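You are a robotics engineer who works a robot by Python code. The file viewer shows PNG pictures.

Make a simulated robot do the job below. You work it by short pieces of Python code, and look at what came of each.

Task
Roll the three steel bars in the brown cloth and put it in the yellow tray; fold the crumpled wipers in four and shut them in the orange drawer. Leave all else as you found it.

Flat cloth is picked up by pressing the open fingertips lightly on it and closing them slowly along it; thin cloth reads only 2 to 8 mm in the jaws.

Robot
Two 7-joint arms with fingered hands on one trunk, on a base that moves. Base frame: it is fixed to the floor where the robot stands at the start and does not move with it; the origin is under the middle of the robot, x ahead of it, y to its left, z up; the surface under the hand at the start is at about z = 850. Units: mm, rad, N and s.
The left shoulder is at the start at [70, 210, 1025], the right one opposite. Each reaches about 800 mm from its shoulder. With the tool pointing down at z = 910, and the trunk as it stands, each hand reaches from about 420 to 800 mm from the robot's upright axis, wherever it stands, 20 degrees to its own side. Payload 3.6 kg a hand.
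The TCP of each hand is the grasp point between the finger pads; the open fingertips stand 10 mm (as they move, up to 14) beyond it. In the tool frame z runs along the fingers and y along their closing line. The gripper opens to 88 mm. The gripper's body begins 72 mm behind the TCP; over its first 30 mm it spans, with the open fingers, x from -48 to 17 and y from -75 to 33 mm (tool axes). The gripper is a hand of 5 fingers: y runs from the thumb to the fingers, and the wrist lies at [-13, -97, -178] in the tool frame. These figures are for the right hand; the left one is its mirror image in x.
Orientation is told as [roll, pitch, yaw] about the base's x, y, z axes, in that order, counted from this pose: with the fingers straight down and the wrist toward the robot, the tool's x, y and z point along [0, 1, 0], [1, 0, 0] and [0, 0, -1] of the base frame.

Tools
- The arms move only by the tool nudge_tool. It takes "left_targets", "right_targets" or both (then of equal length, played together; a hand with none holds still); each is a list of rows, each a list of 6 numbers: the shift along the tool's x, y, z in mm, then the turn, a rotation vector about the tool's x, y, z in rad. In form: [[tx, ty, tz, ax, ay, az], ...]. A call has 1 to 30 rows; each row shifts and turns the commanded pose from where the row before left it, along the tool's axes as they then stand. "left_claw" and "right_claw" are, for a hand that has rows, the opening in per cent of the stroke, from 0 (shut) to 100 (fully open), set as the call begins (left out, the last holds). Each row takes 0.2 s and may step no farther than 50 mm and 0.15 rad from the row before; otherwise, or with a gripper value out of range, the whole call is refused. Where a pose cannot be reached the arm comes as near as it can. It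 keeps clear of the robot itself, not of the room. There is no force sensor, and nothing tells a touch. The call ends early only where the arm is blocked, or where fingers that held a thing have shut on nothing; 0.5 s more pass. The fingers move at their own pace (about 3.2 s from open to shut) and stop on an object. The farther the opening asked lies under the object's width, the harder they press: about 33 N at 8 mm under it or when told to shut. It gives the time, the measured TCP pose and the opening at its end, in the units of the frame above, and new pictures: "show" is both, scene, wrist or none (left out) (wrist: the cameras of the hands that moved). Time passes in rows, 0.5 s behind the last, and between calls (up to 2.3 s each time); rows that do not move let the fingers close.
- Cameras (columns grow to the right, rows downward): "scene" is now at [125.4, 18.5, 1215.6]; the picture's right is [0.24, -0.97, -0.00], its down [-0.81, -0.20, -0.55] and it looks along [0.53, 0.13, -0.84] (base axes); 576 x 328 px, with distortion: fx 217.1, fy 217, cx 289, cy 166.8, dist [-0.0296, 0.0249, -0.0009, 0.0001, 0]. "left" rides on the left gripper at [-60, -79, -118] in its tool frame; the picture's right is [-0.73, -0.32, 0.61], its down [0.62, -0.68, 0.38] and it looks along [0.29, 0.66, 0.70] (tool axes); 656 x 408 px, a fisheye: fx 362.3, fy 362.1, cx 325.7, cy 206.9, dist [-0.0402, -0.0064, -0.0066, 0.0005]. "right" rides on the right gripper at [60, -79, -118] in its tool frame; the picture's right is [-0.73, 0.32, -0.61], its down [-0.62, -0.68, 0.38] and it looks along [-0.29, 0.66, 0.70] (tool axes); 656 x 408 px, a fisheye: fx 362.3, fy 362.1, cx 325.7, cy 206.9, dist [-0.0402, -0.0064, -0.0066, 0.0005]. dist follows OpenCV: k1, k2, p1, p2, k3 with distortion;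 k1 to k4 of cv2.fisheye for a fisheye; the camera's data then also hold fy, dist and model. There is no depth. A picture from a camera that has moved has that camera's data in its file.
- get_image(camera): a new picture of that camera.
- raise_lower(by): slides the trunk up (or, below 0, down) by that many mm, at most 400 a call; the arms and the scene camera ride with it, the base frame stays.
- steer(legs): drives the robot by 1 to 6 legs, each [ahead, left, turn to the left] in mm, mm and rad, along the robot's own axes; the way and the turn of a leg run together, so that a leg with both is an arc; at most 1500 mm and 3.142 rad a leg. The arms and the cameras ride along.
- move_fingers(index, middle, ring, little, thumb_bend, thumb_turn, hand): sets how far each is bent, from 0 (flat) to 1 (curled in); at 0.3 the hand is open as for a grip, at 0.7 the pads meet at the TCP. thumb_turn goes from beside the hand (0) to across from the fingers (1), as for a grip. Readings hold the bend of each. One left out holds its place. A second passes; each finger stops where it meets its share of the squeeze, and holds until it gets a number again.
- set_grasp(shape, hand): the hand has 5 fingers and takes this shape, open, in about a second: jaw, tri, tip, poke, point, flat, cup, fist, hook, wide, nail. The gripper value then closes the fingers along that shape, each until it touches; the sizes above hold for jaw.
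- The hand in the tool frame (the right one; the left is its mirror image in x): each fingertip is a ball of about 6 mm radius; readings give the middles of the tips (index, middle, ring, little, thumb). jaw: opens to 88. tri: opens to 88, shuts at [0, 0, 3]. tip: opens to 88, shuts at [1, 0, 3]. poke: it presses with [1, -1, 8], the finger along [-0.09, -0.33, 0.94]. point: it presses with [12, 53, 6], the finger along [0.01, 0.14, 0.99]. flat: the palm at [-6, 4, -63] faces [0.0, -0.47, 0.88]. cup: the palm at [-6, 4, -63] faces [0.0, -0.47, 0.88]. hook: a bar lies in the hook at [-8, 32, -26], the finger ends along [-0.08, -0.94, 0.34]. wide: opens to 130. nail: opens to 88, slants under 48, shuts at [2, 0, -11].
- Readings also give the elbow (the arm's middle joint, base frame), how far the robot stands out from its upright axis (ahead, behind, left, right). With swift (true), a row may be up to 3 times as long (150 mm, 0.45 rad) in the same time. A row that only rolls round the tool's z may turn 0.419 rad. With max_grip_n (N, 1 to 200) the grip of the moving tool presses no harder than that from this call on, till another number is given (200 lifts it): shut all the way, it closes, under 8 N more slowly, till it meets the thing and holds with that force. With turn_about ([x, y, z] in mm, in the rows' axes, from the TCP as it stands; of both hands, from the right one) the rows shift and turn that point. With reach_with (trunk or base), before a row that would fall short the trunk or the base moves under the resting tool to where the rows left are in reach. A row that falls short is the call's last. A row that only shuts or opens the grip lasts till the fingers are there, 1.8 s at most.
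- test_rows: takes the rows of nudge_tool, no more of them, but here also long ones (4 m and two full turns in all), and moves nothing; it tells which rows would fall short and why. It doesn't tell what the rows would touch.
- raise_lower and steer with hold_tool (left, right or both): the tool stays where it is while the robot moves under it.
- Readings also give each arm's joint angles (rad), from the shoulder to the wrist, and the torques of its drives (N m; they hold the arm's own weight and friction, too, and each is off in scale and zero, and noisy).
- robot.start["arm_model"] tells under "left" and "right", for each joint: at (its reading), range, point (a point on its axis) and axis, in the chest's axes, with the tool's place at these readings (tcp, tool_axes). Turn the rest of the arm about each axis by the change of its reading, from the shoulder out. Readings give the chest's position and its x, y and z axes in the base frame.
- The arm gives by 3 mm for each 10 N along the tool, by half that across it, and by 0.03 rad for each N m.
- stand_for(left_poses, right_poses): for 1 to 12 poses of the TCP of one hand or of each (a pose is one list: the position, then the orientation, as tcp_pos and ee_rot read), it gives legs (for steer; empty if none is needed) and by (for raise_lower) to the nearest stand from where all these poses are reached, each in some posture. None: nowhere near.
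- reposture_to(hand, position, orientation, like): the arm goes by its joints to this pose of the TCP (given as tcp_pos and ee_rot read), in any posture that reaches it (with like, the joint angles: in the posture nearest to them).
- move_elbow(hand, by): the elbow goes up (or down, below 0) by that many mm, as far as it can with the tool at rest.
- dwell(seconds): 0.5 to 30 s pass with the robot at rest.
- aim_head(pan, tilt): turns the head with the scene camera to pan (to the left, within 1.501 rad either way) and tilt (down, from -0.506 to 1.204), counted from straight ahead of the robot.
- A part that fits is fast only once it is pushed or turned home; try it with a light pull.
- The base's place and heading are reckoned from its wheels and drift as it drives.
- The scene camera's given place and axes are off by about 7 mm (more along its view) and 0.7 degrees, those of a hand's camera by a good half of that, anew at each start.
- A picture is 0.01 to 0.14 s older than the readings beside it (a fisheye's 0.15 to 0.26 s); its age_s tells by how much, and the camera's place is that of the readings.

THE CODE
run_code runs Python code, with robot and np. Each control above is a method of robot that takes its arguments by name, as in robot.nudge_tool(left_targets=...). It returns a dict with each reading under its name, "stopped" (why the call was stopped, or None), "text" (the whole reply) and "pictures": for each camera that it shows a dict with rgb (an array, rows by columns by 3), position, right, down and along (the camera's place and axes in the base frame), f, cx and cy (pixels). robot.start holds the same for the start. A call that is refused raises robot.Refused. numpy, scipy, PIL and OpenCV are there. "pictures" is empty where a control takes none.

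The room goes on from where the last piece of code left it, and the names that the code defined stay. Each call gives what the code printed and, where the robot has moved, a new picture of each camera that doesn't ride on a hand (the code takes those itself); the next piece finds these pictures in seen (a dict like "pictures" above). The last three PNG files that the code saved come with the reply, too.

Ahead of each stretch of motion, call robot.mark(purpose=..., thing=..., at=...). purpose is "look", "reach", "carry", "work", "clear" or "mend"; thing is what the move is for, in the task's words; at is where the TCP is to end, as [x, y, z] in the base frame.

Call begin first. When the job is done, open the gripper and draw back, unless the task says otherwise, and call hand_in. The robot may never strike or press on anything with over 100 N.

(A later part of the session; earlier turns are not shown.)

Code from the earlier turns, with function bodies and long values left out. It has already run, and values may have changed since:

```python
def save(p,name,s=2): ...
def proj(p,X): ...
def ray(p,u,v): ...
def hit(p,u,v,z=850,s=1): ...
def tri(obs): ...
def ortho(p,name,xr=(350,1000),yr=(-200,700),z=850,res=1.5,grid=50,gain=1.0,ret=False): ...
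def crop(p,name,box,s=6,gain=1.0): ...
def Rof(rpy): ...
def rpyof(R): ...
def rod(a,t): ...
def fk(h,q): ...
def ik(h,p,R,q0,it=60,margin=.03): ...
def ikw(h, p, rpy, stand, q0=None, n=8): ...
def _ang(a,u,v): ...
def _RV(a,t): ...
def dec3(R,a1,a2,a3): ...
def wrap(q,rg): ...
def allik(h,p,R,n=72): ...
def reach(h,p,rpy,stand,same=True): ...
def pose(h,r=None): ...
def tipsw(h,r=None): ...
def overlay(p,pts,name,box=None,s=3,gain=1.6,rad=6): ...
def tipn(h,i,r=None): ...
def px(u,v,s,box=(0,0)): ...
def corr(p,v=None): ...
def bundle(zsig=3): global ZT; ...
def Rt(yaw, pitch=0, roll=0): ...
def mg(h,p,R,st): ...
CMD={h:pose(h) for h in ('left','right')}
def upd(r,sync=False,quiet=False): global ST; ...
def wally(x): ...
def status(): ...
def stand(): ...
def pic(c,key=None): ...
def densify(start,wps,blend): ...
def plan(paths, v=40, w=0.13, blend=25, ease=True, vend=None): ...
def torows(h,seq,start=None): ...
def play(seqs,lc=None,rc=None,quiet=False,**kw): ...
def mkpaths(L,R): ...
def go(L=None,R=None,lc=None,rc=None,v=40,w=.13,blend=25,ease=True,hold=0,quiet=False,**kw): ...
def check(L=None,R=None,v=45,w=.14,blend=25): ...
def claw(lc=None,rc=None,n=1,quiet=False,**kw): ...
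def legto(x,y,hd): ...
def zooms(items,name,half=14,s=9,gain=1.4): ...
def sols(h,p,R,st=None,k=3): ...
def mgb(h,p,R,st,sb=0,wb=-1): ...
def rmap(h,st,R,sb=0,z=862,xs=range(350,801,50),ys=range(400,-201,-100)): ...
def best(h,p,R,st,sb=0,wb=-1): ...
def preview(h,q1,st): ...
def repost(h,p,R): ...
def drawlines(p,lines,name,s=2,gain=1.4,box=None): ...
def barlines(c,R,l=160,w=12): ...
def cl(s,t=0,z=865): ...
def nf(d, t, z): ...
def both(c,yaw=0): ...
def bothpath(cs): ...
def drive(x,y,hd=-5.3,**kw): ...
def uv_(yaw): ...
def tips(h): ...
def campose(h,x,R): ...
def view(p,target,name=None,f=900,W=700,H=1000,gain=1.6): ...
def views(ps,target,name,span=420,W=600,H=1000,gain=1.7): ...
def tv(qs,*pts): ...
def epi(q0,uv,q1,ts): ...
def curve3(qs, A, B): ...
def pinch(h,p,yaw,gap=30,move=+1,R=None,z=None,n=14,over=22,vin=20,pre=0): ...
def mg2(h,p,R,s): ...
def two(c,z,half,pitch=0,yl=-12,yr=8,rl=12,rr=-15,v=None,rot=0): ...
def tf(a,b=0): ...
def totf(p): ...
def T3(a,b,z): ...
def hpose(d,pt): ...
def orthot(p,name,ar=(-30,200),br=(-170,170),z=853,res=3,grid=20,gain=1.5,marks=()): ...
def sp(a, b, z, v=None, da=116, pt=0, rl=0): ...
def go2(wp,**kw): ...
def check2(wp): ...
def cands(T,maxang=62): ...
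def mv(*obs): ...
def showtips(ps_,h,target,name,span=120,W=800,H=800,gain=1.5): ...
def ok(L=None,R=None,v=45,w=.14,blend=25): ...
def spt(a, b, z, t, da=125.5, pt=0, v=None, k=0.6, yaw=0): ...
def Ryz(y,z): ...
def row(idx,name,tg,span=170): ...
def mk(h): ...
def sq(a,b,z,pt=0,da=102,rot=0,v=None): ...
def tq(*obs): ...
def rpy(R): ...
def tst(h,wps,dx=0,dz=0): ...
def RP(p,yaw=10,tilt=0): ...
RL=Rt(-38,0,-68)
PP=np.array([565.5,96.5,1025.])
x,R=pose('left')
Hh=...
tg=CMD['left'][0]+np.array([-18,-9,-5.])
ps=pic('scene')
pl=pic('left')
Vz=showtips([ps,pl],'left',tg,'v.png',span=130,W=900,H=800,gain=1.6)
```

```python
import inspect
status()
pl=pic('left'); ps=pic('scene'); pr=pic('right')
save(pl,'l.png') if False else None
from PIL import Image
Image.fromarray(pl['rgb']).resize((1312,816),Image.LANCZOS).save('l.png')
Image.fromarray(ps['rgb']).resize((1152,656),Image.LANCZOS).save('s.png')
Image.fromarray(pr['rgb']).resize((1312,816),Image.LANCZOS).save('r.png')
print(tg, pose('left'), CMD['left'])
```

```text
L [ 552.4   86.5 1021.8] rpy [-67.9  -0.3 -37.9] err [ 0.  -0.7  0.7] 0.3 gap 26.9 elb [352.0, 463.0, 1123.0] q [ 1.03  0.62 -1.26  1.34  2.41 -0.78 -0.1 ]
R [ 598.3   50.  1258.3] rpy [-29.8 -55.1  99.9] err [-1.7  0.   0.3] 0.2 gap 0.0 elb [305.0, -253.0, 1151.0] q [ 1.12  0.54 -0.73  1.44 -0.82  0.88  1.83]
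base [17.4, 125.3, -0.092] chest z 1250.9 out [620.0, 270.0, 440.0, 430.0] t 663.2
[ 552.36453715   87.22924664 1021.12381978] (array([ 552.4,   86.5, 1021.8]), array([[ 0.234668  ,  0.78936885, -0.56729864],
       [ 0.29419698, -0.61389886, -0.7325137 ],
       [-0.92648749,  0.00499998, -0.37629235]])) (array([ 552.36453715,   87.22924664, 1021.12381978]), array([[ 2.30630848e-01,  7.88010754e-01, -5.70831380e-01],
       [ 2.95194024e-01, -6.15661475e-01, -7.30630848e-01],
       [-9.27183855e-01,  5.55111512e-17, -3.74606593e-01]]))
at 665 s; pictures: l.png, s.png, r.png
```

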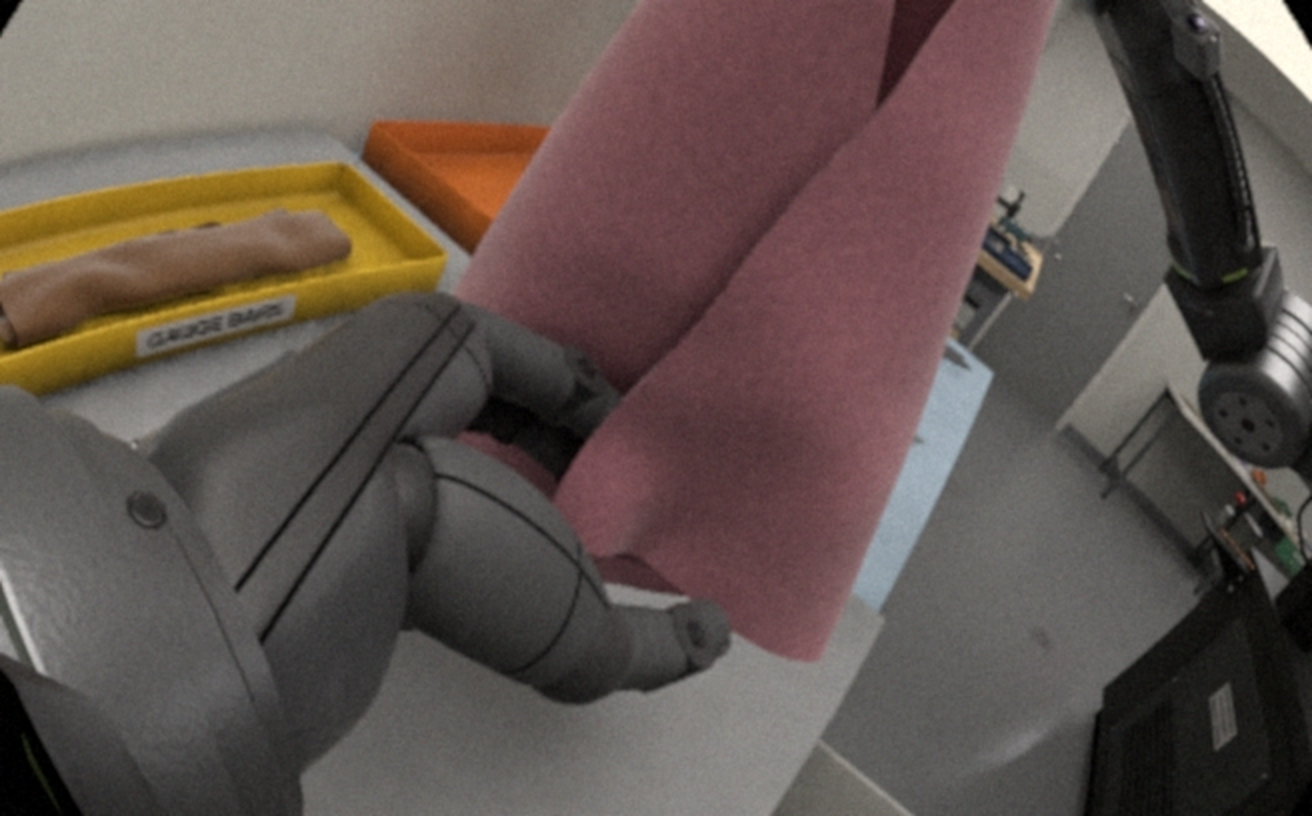

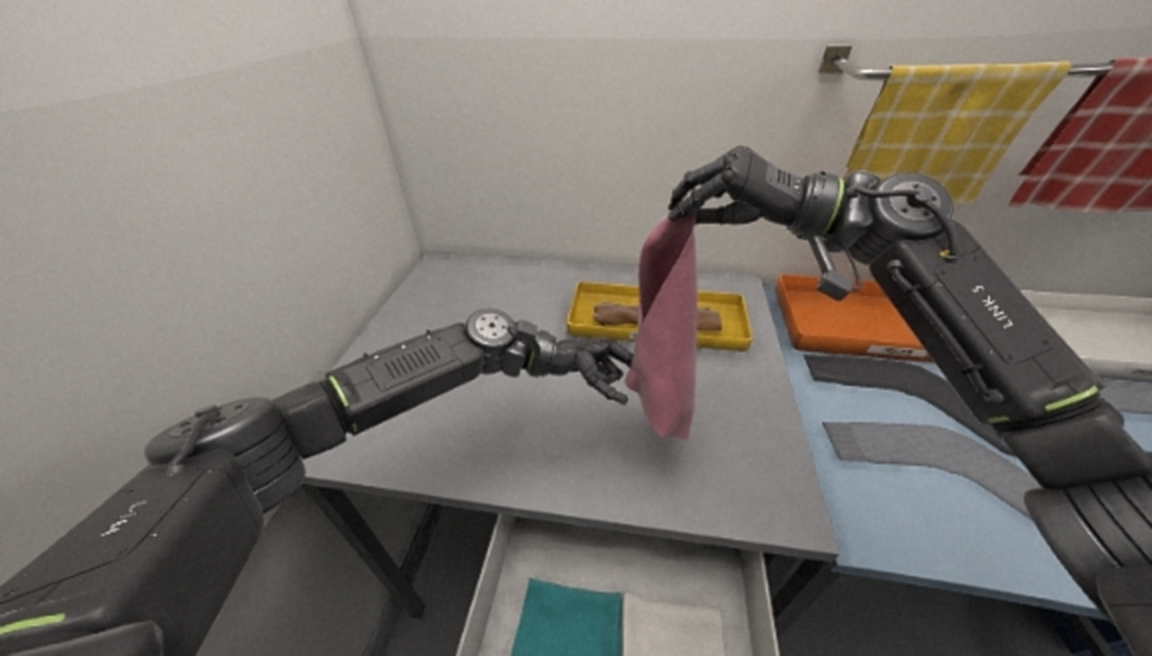

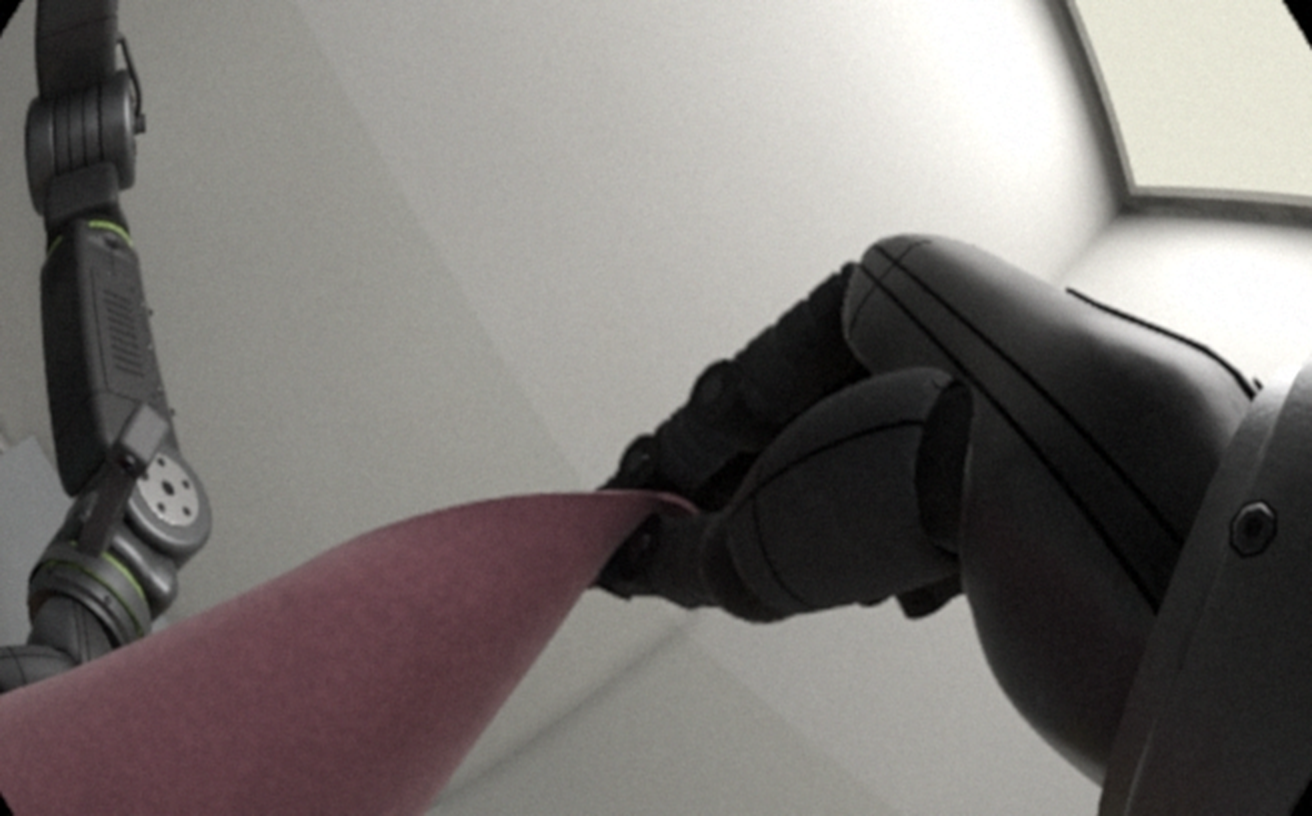

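```python
print(tips('left'))
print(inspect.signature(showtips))
try:
    showtips([pl,ps],'left',tg,'t.png',span=120)
except Exception as e:
    print('err',e)
```

```text
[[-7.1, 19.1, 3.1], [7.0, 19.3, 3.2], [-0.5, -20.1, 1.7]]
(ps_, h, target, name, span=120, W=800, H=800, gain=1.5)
at 665 s; pictures: t.png
```

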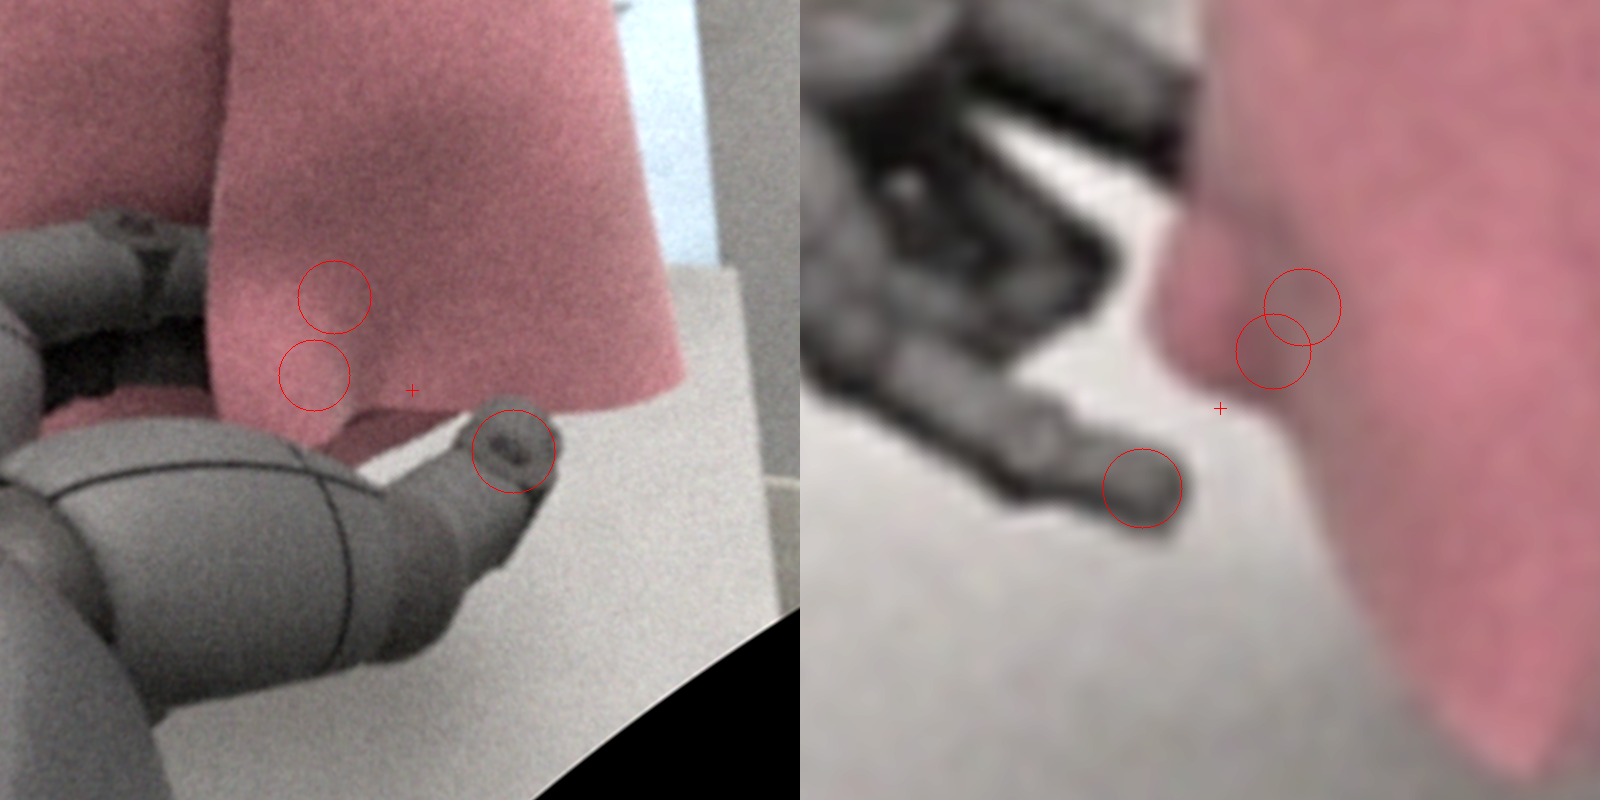

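```python
p1=tg+np.array([0,0,4.0])+RL[:,1]*3
robot.mark(purpose='reach',thing='pink wiper, second corner',at=p1.tolist())
go(L=[(p1,RL,3)],lc=0,hold=3,max_grip_n=6)
print(tips('left'),tips('right'))
pl=pic('left'); ps=pic('scene')
showtips([pl,ps],'left',p1,'t.png',span=140)
```

```text
L [ 554.5   85.  1025.4] rpy [-67.9  -0.3 -38. ] err [-0.2 -0.4  0.3] 0.3 gap 0.0 elb [354.0, 462.0, 1125.0] q [ 1.04  0.61 -1.26  1.34  2.41 -0.78 -0.09]
R [ 598.3   50.  1258.3] rpy [-29.8 -55.1  99.9] err [-1.7  0.   0.3] 0.2 gap 0.0 elb [305.0, -253.0, 1151.0] q [ 1.12  0.54 -0.73  1.44 -0.82  0.87  1.83]
base [17.4, 125.3, -0.092] chest z 1250.9 out [620.0, 270.0, 440.0, 430.0] t 667.2
[[-6.6, 1.5, 3.0], [7.1, 2.0, 5.0], [-1.0, -7.5, 3.4]] [[8.3, 0.4, 2.4], [-7.2, 1.8, 4.6], [0.2, -7.9, 3.7]]
at 668 s; pictures: scene, t.png
```

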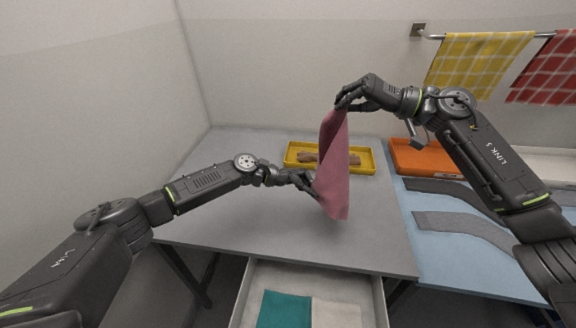

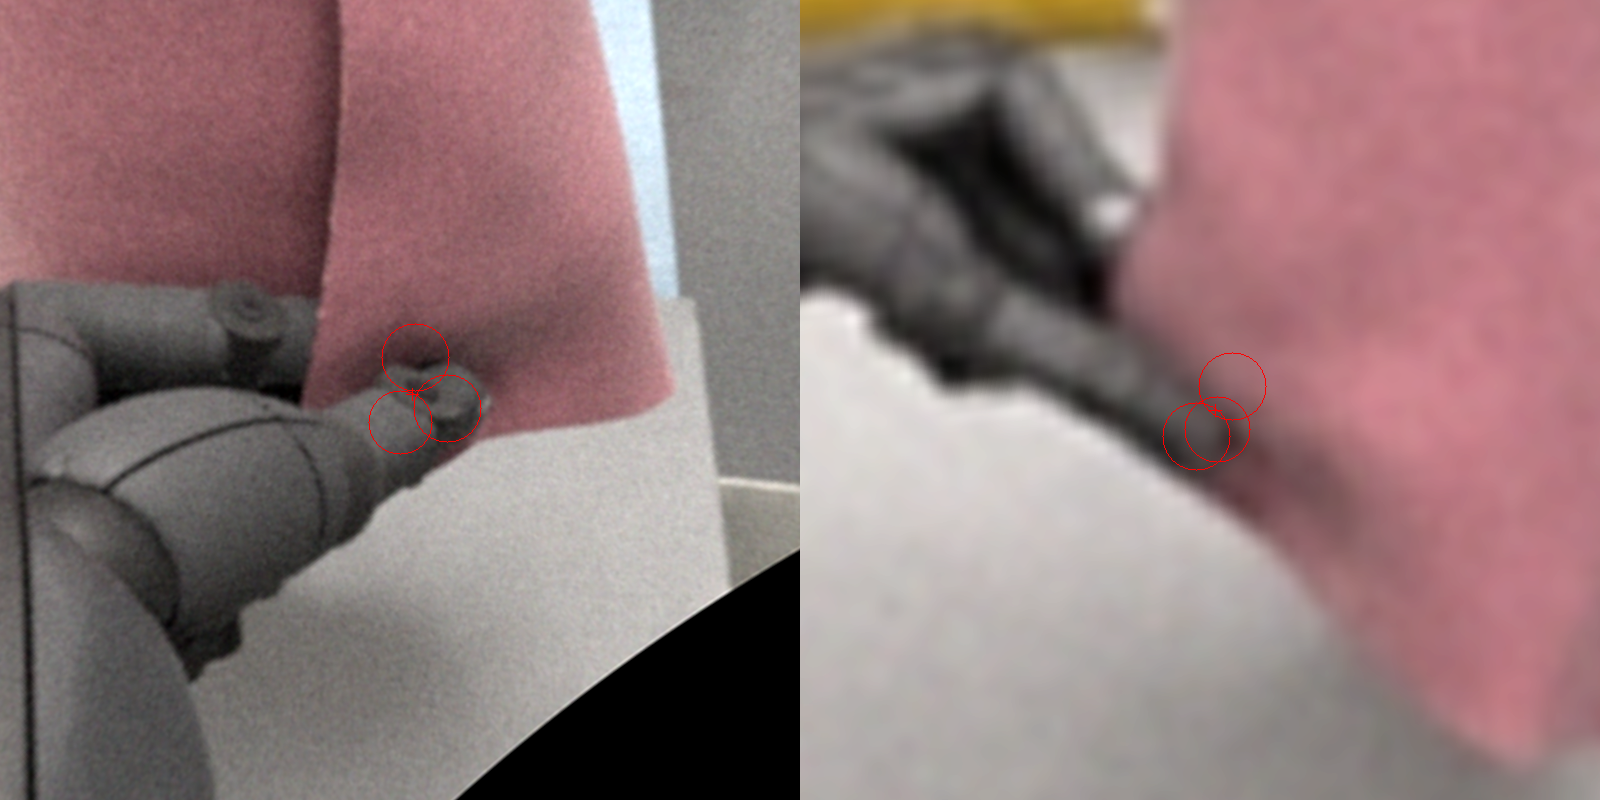

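```python
am=robot.start['arm_model']['right']
print([ (np.round(j['range'],2).tolist()) for j in am['joints']] if 'joints' in am else am)
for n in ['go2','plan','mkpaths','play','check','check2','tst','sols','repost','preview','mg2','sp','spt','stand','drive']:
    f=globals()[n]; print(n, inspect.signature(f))
w=two(tf(70,0),1165,121,-8,rl=5)
print(w)
print(np.round(pose('right')[1],2))
import dis
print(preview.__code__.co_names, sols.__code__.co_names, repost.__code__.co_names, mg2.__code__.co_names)
```

```text
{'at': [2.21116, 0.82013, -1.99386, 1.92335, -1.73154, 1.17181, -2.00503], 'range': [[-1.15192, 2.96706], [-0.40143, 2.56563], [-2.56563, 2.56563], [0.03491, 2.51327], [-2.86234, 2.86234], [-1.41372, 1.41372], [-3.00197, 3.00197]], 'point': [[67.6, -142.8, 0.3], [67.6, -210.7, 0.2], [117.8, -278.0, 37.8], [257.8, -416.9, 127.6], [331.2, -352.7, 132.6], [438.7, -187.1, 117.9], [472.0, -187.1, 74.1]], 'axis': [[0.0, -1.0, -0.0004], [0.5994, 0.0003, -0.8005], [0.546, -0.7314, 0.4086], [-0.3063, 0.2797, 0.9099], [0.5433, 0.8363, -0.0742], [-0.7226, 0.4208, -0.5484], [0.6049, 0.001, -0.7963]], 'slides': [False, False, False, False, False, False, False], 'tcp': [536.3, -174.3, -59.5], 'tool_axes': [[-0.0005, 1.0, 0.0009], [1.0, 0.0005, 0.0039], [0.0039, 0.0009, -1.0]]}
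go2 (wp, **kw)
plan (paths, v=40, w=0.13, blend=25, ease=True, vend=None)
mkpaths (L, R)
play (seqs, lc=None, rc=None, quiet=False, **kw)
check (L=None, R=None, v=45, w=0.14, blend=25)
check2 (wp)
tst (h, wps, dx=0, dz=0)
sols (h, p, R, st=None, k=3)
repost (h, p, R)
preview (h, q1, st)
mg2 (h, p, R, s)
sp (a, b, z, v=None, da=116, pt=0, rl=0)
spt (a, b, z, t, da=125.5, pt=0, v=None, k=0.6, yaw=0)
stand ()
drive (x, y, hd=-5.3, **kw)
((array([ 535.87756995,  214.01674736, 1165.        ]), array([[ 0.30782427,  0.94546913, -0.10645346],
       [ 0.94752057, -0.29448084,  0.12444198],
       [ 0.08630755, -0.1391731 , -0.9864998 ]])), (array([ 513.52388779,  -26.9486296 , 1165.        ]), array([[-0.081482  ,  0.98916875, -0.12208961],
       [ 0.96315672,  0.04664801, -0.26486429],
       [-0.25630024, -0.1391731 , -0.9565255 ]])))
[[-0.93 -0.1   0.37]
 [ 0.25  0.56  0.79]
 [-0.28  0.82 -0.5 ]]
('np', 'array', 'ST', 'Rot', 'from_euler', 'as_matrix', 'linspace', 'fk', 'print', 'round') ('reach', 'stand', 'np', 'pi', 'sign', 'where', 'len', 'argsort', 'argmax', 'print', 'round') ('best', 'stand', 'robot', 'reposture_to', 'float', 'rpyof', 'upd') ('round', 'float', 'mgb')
at 668 s; pictures: none, as the robot has not moved
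```

```python
W3=two(tf(70,0),1165,121,-8,rl=8,rr=-22)
wp=[((np.array([549,135,1065.]),Rt(-33,-2,-48)),(np.array([580,28,1255.]),Rt(75,42,-28))),
    ((np.array([543,180,1118.]),Rt(-26,-5,-22)),(np.array([550,-2,1228.]),Rt(42,20,-25))),
    W3]
for a,b in wp: print(np.linalg.norm(a[0]-b[0]).round())
print(check2(wp))
try: print(sols('right',W3[1][0],W3[1][1],stand()))
except Exception as e: print(e)
```

```text
220.0
213.0
242.0
every row is in reach
left fingertips at the last pose, as now bent (base frame): [[533.0, 207.0, 1161.0], [537.0, 222.0, 1163.0], [542.0, 225.0, 1223.0], [546.0, 234.0, 1228.0], [529.0, 215.0, 1162.0]]
right fingertips at the last pose, as now bent (base frame): [[511.0, -20.0, 1160.0], [514.0, -34.0, 1164.0], [516.0, -25.0, 1224.0], [516.0, -32.0, 1232.0], [504.0, -28.0, 1163.0]]
None
  sh 0 wr 1 [ 2.23  0.43 -2.05  1.87 -1.66  1.35 -2.06] [ 291. -218. 1418.] 0.06
  sh 0 wr 1 [ 2.41  0.32 -2.28  1.87 -1.51  1.13 -2.06] [ 270. -185. 1461.] 0.28
  sh 0 wr 1 [ 2.6   0.11 -2.54  1.87 -1.28  0.85 -2.12] [ 241. -126. 1502.] 0.02
  sh 0 wr -1 [ 2.23  0.43 -2.05  1.87  1.48 -1.35  1.08] [ 291. -218. 1418.] 0.06
  sh 0 wr -1 [ 2.41  0.32 -2.28  1.87  1.63 -1.13  1.08] [ 270. -185. 1461.] 0.28
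  sh 0 wr -1 [ 2.6   0.11 -2.54  1.87  1.86 -0.85  1.02] [ 241. -126. 1502.] 0.02
None
at 670 s; pictures: scene
```

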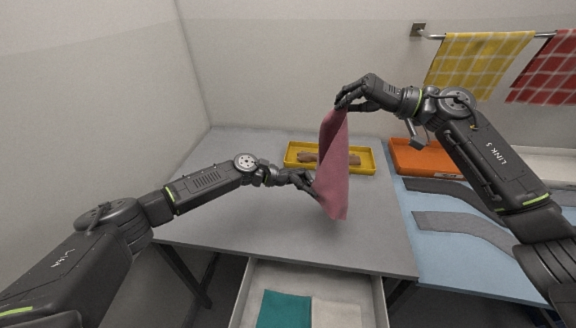

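```python
robot.mark(purpose='work',thing='pink wiper, spread between both hands',at=W3[1][0].tolist())
go2(wp,v=22,w=0.11)
print(tips('left'),tips('right'))
ps=pic('scene'); pl=pic('left'); pr=pic('right')
Image.fromarray(ps['rgb']).resize((1152,656),Image.LANCZOS).save('s.png')
Image.fromarray(np.hstack([pl['rgb'],pr['rgb']])).save('lr.png')
```

```text
L [ 535.4  214.3 1165.6] rpy [  8.1   7.8 -17.2] err [-0.5  0.3  0.6] 0.2 gap 0.0 elb [339.0, 490.0, 1374.0] q [ 2.12  0.72 -1.9   1.95  1.46 -1.28  0.98]
R [ 511.9  -26.2 1165.9] rpy [-22.    8.    2.7] err [-1.6  0.7  0.9] 0.0 gap 0.0 elb [272.0, -196.0, 1453.0] q [ 2.38  0.36 -2.22  1.89  1.58 -1.2   1.1 ]
base [17.4, 125.3, -0.092] chest z 1251.9 out [560.0, 270.0, 460.0, 370.0] t 676.9
[[-6.6, 1.5, 3.0], [8.0, -1.2, 4.2], [-1.1, -5.7, 4.3]] [[8.0, 1.5, 2.6], [-7.4, 2.2, 5.4], [-0.5, -6.0, 4.0]]
at 677 s; pictures: scene, s.png, lr.png
```

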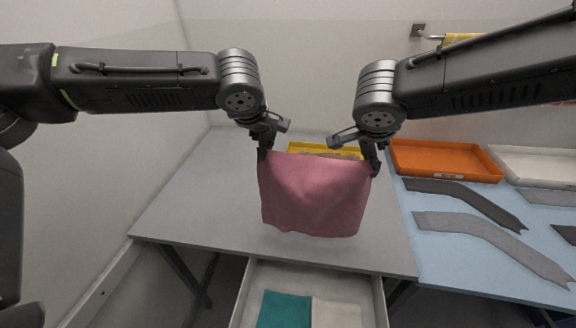

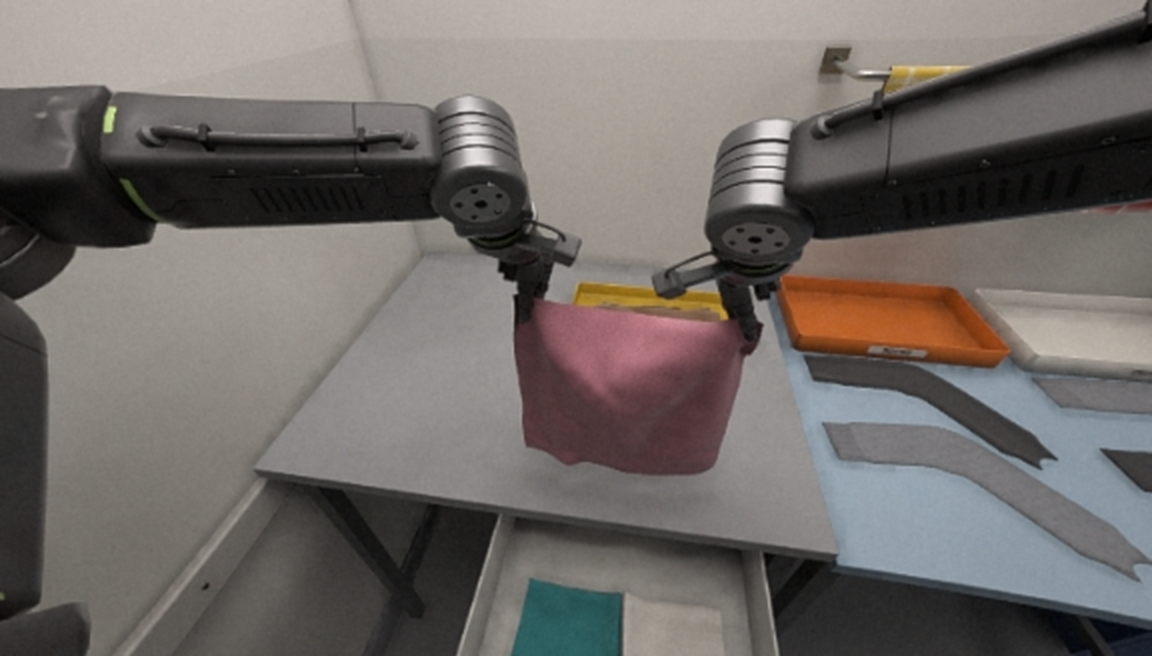

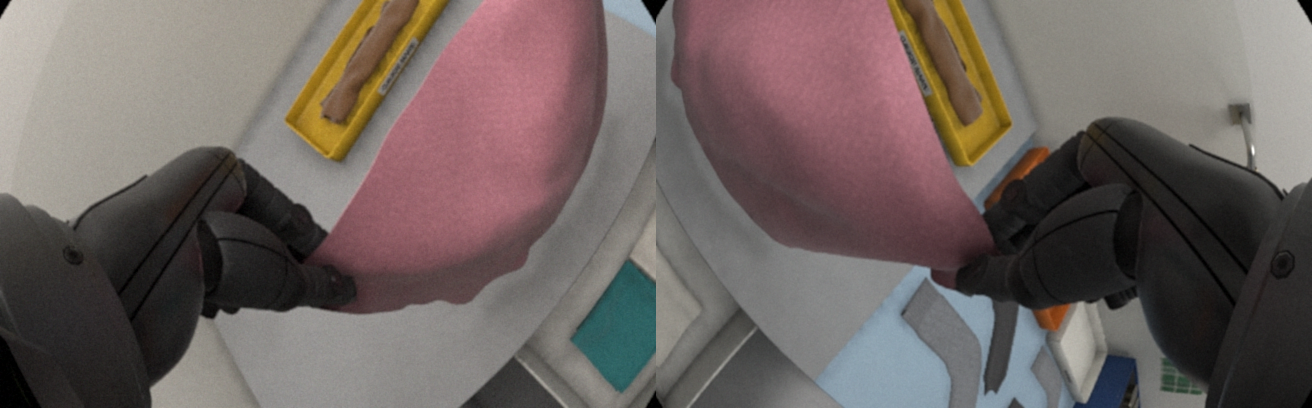

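```python
showtips([pl,ps],'left',pose('left')[0],'t.png',span=110,gain=1.7)
showtips([pr,ps],'right',pose('right')[0],'t2.png',span=110,gain=1.7)
im=Image.fromarray(np.clip(ps['rgb'].astype(float)*1.5,0,255).astype('uint8')).crop((240,130,400,250)).resize((1280,960),Image.BICUBIC); im.save('c.png')
```

```text
at 677 s; pictures: t.png, t2.png, c.png
```

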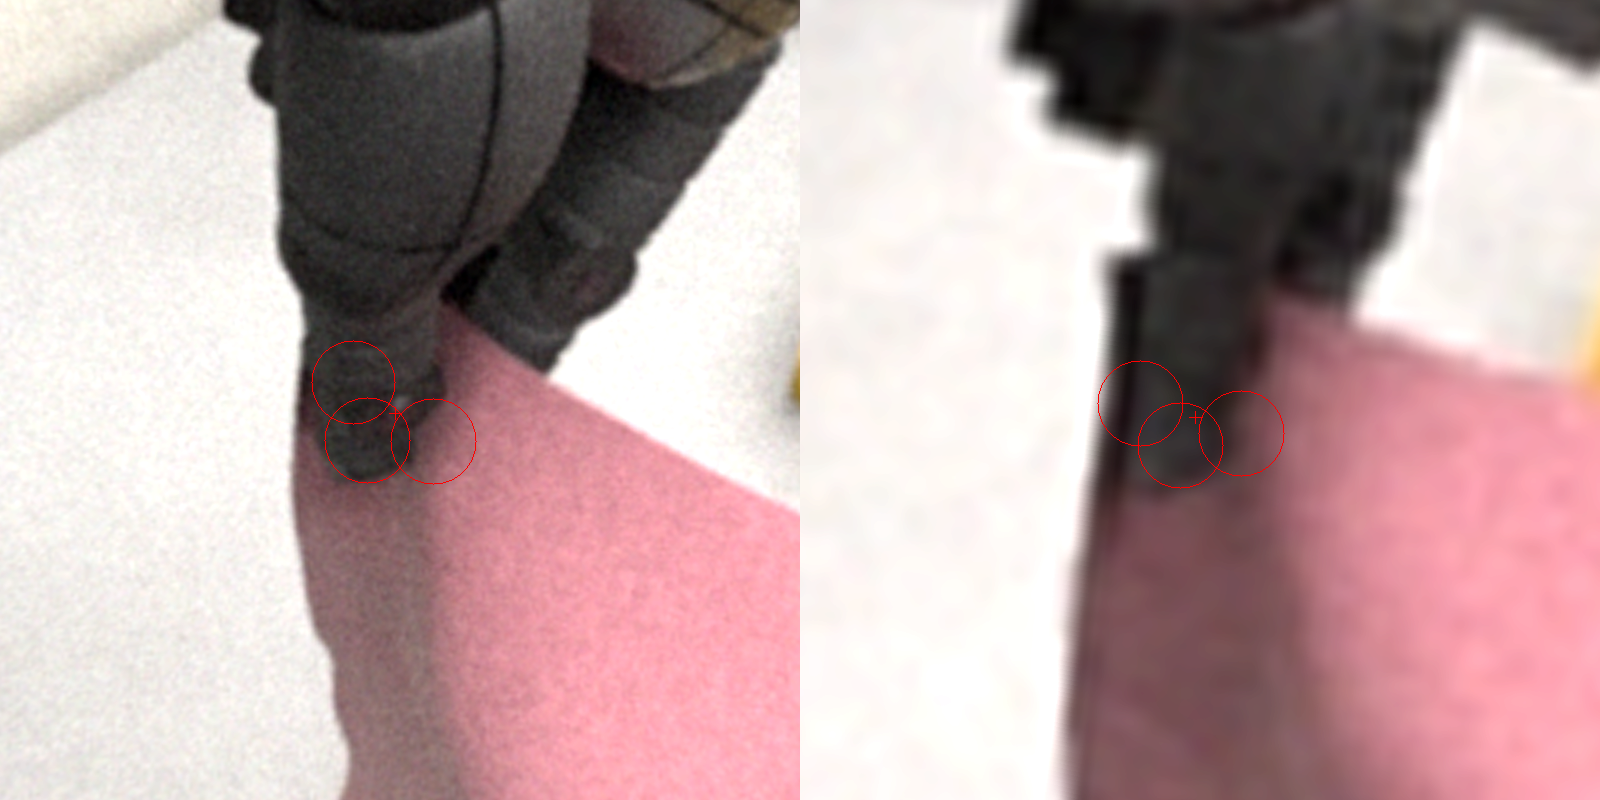

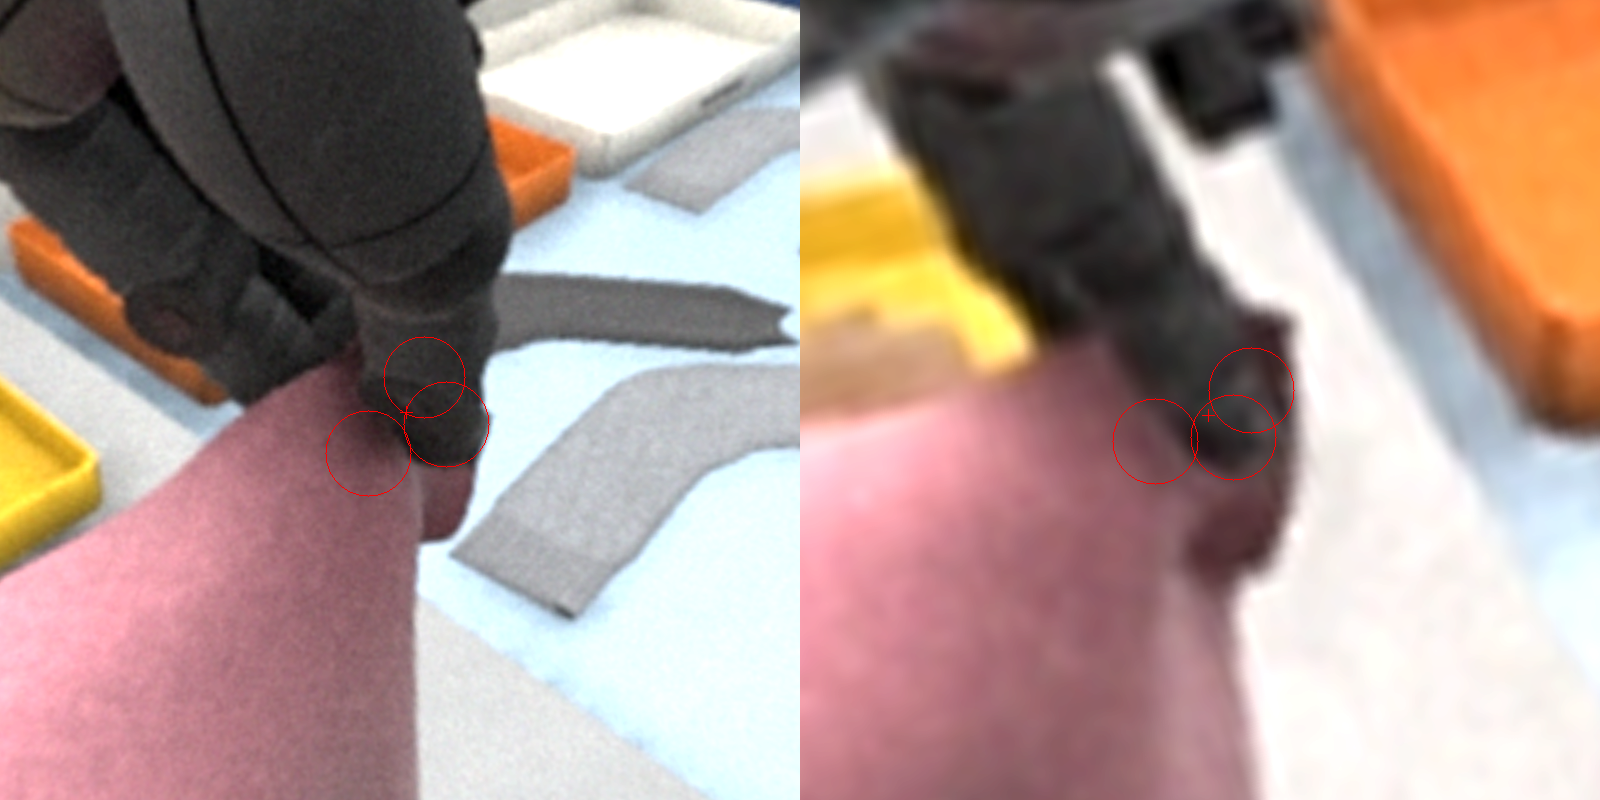

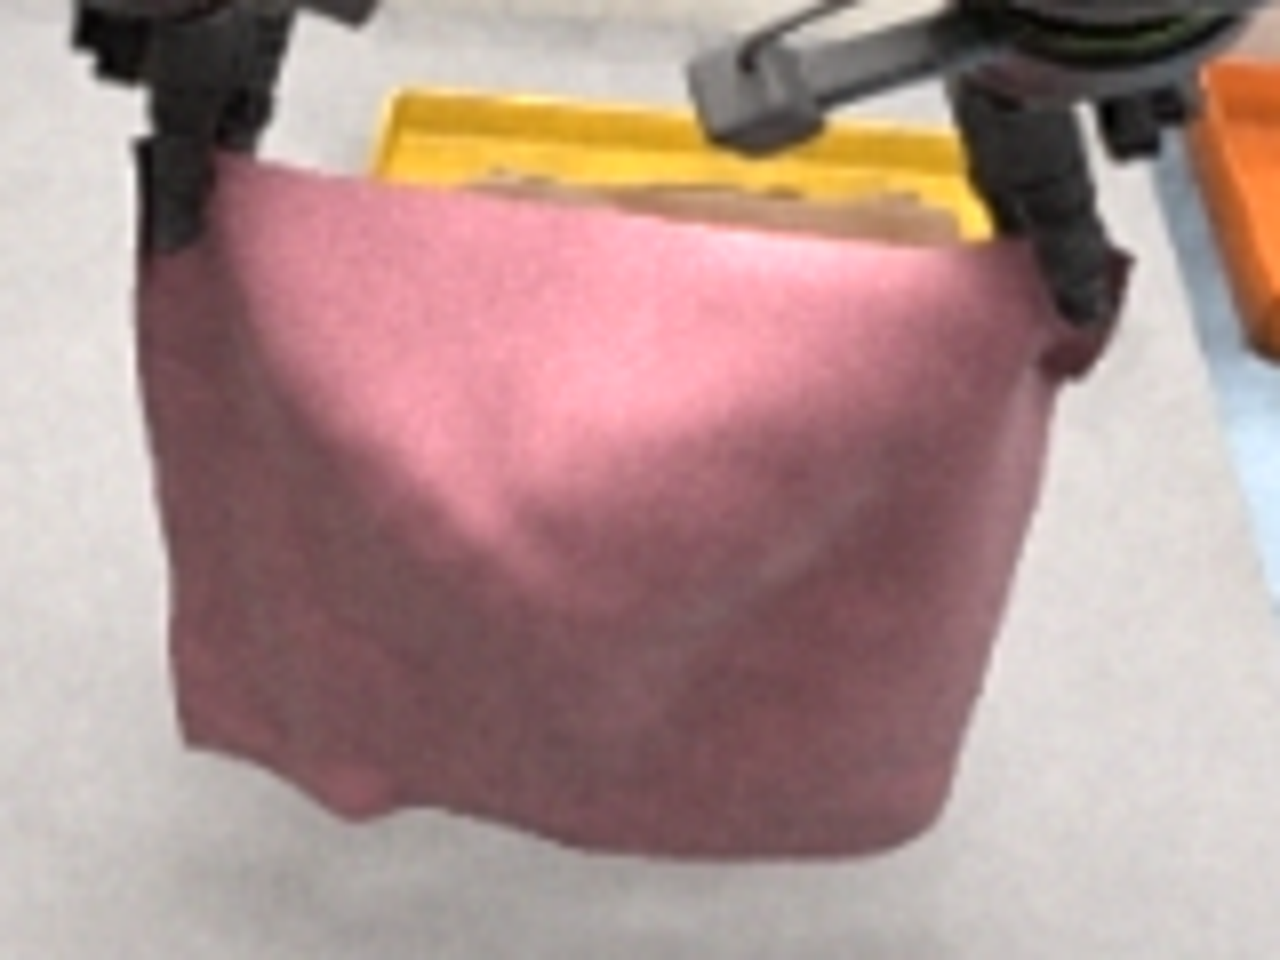

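```python
Image.fromarray(np.clip(pl['rgb'].astype(float)*1.4,0,255).astype('uint8')).resize((1312,816),Image.BICUBIC).save('l.png')
Image.fromarray(np.clip(pr['rgb'].astype(float)*1.4,0,255).astype('uint8')).resize((1312,816),Image.BICUBIC).save('r.png')
print(ps['position'],pl['position'],pr['position'])
```

```text
[ 152.15531504  128.72104407 1465.22664863] [ 449.96759874  157.83026705 1288.97162491] [ 441.4616448    64.78044497 1257.7962159 ]
at 677 s; pictures: l.png, r.png
```

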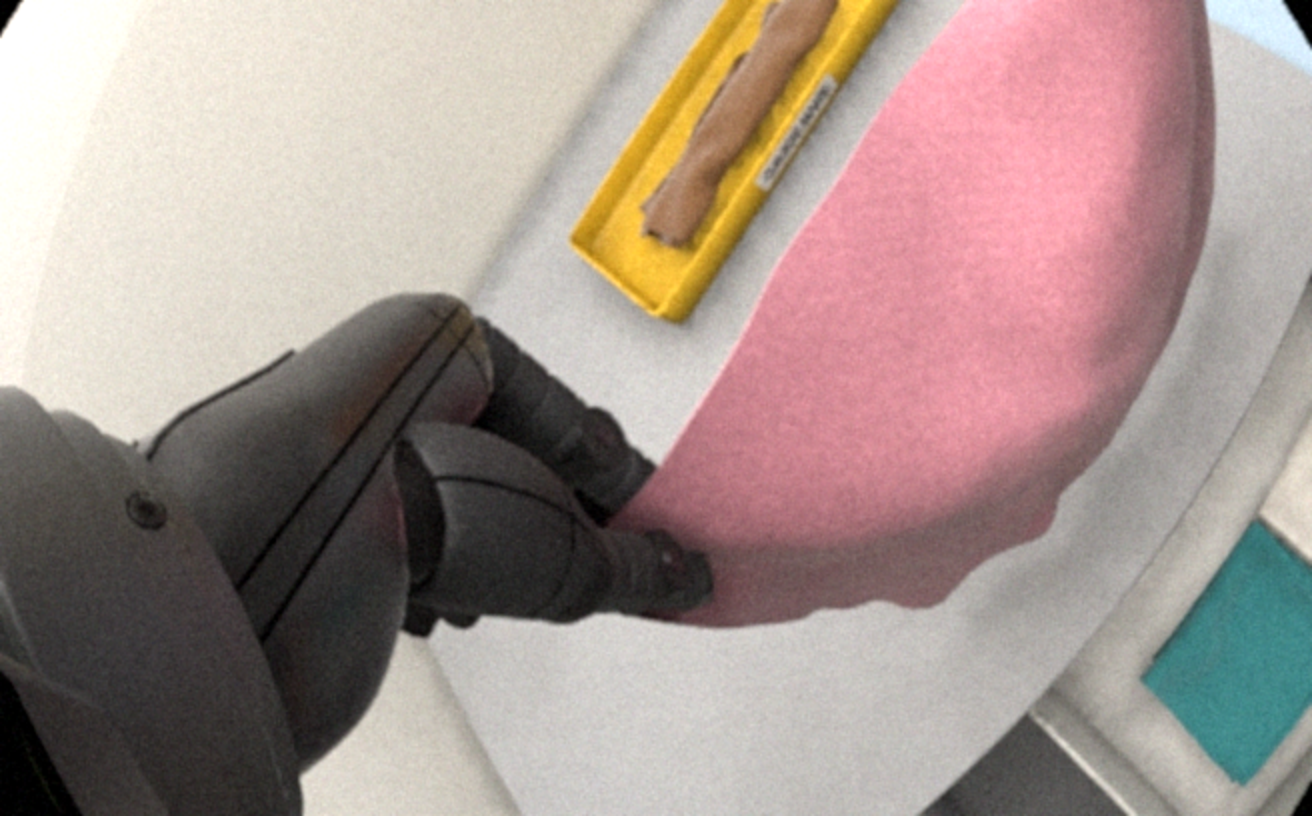

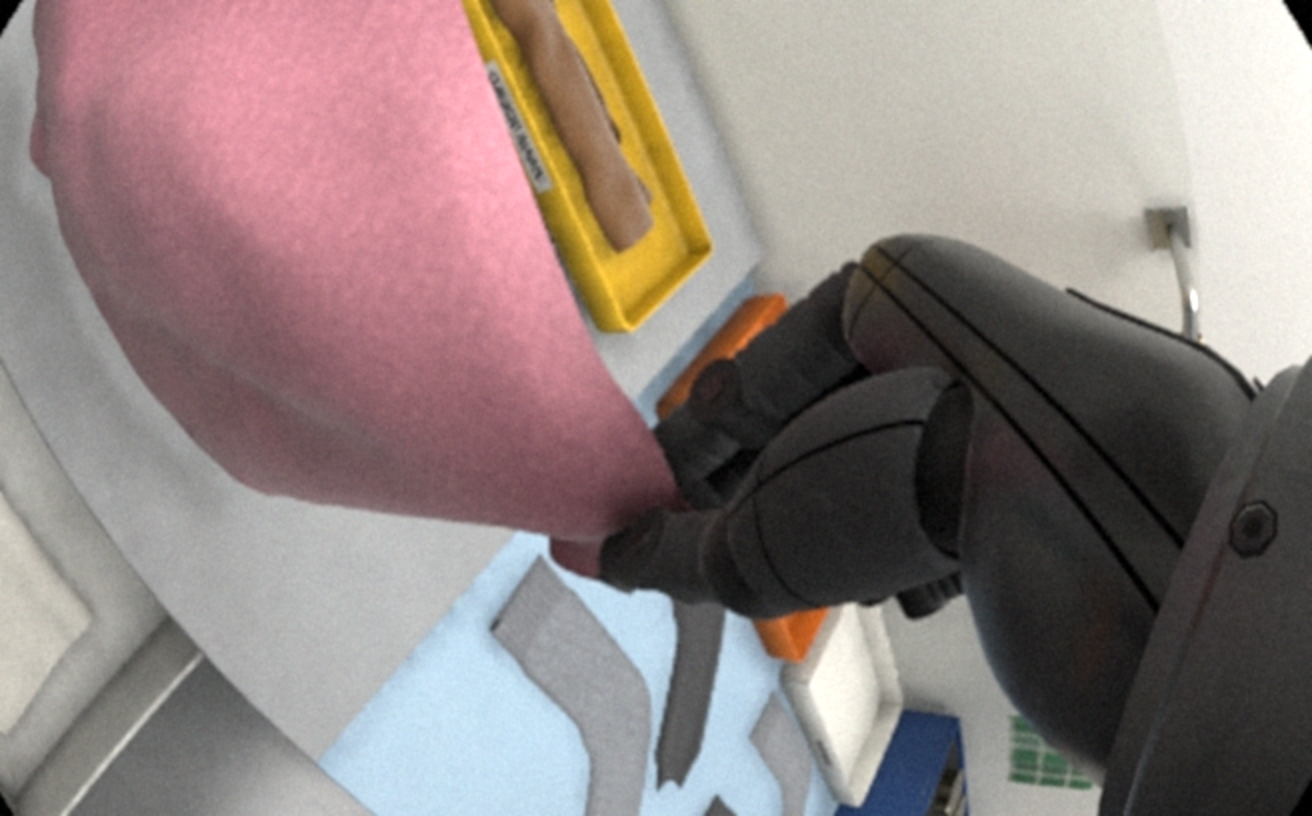

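```python
def sc(x,y): return (240+x/8-0.44,130+y/8-0.44)
def T(obs):
    r=tri(obs); X=r[0] if isinstance(r,tuple) else r
    print(np.round(totf(X),0), X.round(0), r[1:] if isinstance(r,tuple) else '')
    return X
A=T([(pl,935/2,605/2),(ps,*sc(185,745))])
B=T([(pl,1048/2,530/2),(ps,*sc(355,820))])
B=T([(pl,1048/2,530/2),(ps,*sc(355,820)),(pr,33/2,160/2)])
C=T([(pr,268/2,492/2),(ps,*sc(930,828))])
# top hem: rays of scene vs curve in wrist cams
def ray(p,u,v):
    X=hit(p,u,v,z=800); d=X-np.array(p['position']); return np.array(p['position']),d/np.linalg.norm(d)
from scipy.interpolate import interp1d
hl=np.array([(610,523),(660,470),(720,375),(780,262),(840,180),(890,100),(965,2)])/2
hr=np.array([(678,492),(650,430),(600,360),(560,270),(520,165),(490,75),(463,2)])/2
hs=[sc(*q) for q in [(215,152),(300,165),(380,185),(500,198),(620,210),(740,228),(860,240),(960,246),(1030,241)]]
def dcurve(P,cv):
    best=1e9
    for a,b in zip(cv[:-1],cv[1:]):
        t=np.clip(np.dot(P-a,b-a)/np.dot(b-a,b-a),0,1); best=min(best,np.linalg.norm(P-a-t*(b-a)))
    return best
for u,v in hs:
    o,d=ray(ps,u,v); out=[]
    for p_,cv in ((pl,hl),(pr,hr)):
        ts=np.arange(400,640,1.0); e=[dcurve(np.array(proj(p_,o+d*t)).ravel()[:2],cv) for t in ts]
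        i=int(np.argmin(e)); X=o+d*ts[i]; out.append((np.round(totf(X)[:2]).tolist(),round(X[2]),round(e[i],1)))
    print(out)
```

```text
Traceback (most recent call last):
  File "code286", line 6, in <module>
    A=T([(pl,935/2,605/2),(ps,*sc(185,745))])
  File "code286", line 3, in T
    r=tri(obs); X=r[0] if isinstance(r,tuple) else r
  File "code3", line 28, in tri
    for p,u,v,s in obs:
        ^^^^^^^
ValueError: not enough values to unpack (expected 4, got 3)
at 677 s; pictures: none, as the robot has not moved
```

```python
def T(obs):
    r=tri([(p,u,v,1) for p,u,v in obs]); X=r[0] if isinstance(r,tuple) else r
    print(np.round(totf(X),0), X.round(0), r[1:] if isinstance(r,tuple) else '')
    return X
A=T([(pl,935/2,605/2),(ps,*sc(185,745))])
B=T([(pl,1048/2,530/2),(ps,*sc(355,820))])
B=T([(pl,1048/2,530/2),(ps,*sc(355,820)),(pr,33/2,160/2)])
C=T([(pr,268/2,492/2),(ps,*sc(930,828))])
def ray_(p,u,v):
    X=hit(p,u,v,z=800); d=X-np.array(p['position']); return np.array(p['position']),d/np.linalg.norm(d)
hl=np.array([(610,523),(660,470),(720,375),(780,262),(840,180),(890,100),(965,2)])/2
hr=np.array([(678,492),(650,430),(600,360),(560,270),(520,165),(490,75),(463,2)])/2
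hs=[sc(*q) for q in [(215,152),(300,165),(380,185),(500,198),(620,210),(740,228),(860,240),(960,246),(1030,241)]]
def dcurve(P,cv):
    best=1e9
    for a,b in zip(cv[:-1],cv[1:]):
        t=np.clip(np.dot(P-a,b-a)/np.dot(b-a,b-a),0,1); best=min(best,np.linalg.norm(P-a-t*(b-a)))
    return best
for u,v in hs:
    o,d=ray_(ps,u,v); out=[]
    for p_,cv in ((pl,hl),(pr,hr)):
        ts=np.arange(400,640,1.0); e=[dcurve(np.array(proj(p_,o+d*t)).ravel()[:2],cv) for t in ts]
        i=int(np.argmin(e)); X=o+d*ts[i]; out.append((np.round(totf(X)[:2]).tolist(),round(X[2]),round(e[i],1)))
    print(out)
```

```text
[ 79. 152.] [548. 244. 887.] ([2.4, 2.4],)
[54. 79.] [516. 173. 888.] ([1.4, 1.4],)
[56. 79.] [518. 173. 886.] ([1.9, 1.2, 0.9],)
[  82. -140.] [523. -47. 891.] ([3.4, 3.4],)
[([74.0, 112.0], 1182, np.float64(0.1)), ([193.0, 148.0], 1092, np.float64(140.3))]
[([74.0, 89.0], 1180, np.float64(0.0)), ([197.0, 117.0], 1087, np.float64(114.1))]
[([89.0, 69.0], 1164, np.float64(0.2)), ([198.0, 88.0], 1080, np.float64(85.3))]
[([93.0, 34.0], 1160, np.float64(0.1)), ([201.0, 44.0], 1076, np.float64(41.3))]
[([94.0, 0.0], 1158, np.float64(0.2)), ([131.0, -0.0], 1130, np.float64(11.7))]
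[([100.0, -35.0], 1151, np.float64(4.7)), ([91.0, -34.0], 1158, np.float64(0.1))]
[([150.0, -78.0], 1111, np.float64(28.0)), ([76.0, -65.0], 1169, np.float64(0.0))]
[([192.0, -119.0], 1080, np.float64(43.2)), ([76.0, -91.0], 1170, np.float64(0.1))]
[([190.0, -142.0], 1086, np.float64(58.9)), ([68.0, -106.0], 1180, np.float64(0.1))]
at 677 s; pictures: none, as the robot has not moved
```

```python
wp=[two(tf(-30,2),1150,124,-14,rl=9,rr=-21),
    two(tf(-40,2),1085,125,-14,rl=10,rr=-20),
    two(tf(10,2),1072,125,-11,rr=-19),
    two(tf(90,2),1048,125,-6,rr=-18),
    two(tf(218,2),985,125,0,rr=-17)]
ok(L=[w[0] for w in wp],R=[w[1] for w in wp])
robot.mark(purpose='work',thing='pink wiper, lay it flat on the table',at=wp[-1][1][0].tolist())
go2(wp,v=26)
print(tips('left'),tips('right'))
ps=pic('scene'); pl=pic('left'); pr=pic('right')
Image.fromarray(ps['rgb']).resize((1152,656),Image.LANCZOS).save('s.png')
Image.fromarray(np.hstack([pl['rgb'],pr['rgb']])).save('lr.png')
orthot(ps,'o.png',ar=(-30,260),br=(-190,190),z=853)
```

```text
L [683.3 206.2 986.6] rpy [ 12.   -0.2 -17.2] err [-0.5 -0.1  1.6] 0.2 gap 0.0 elb [401.0, 411.0, 1285.0] q [ 1.74  0.44 -2.13  1.4   1.08 -0.82  1.02]
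R [659.  -41.9 986.4] rpy [-17.    0.1   2.6] err [-1.7  0.7  1.4] 0.2 gap 0.0 elb [357.0, -182.0, 1285.0] q [ 1.74  0.3  -2.15  1.34  1.07 -0.96  1.12]
base [17.4, 125.3, -0.092] chest z 1251.5 out [690.0, 270.0, 400.0, 350.0] t 681.5
[[-6.6, 1.5, 3.0], [8.0, -1.2, 4.2], [-1.1, -5.7, 4.3]] [[8.0, 1.5, 2.6], [-7.4, 2.2, 5.4], [-0.5, -6.0, 4.0]]
at 682 s; pictures: scene, s.png, lr.png, o.png
```

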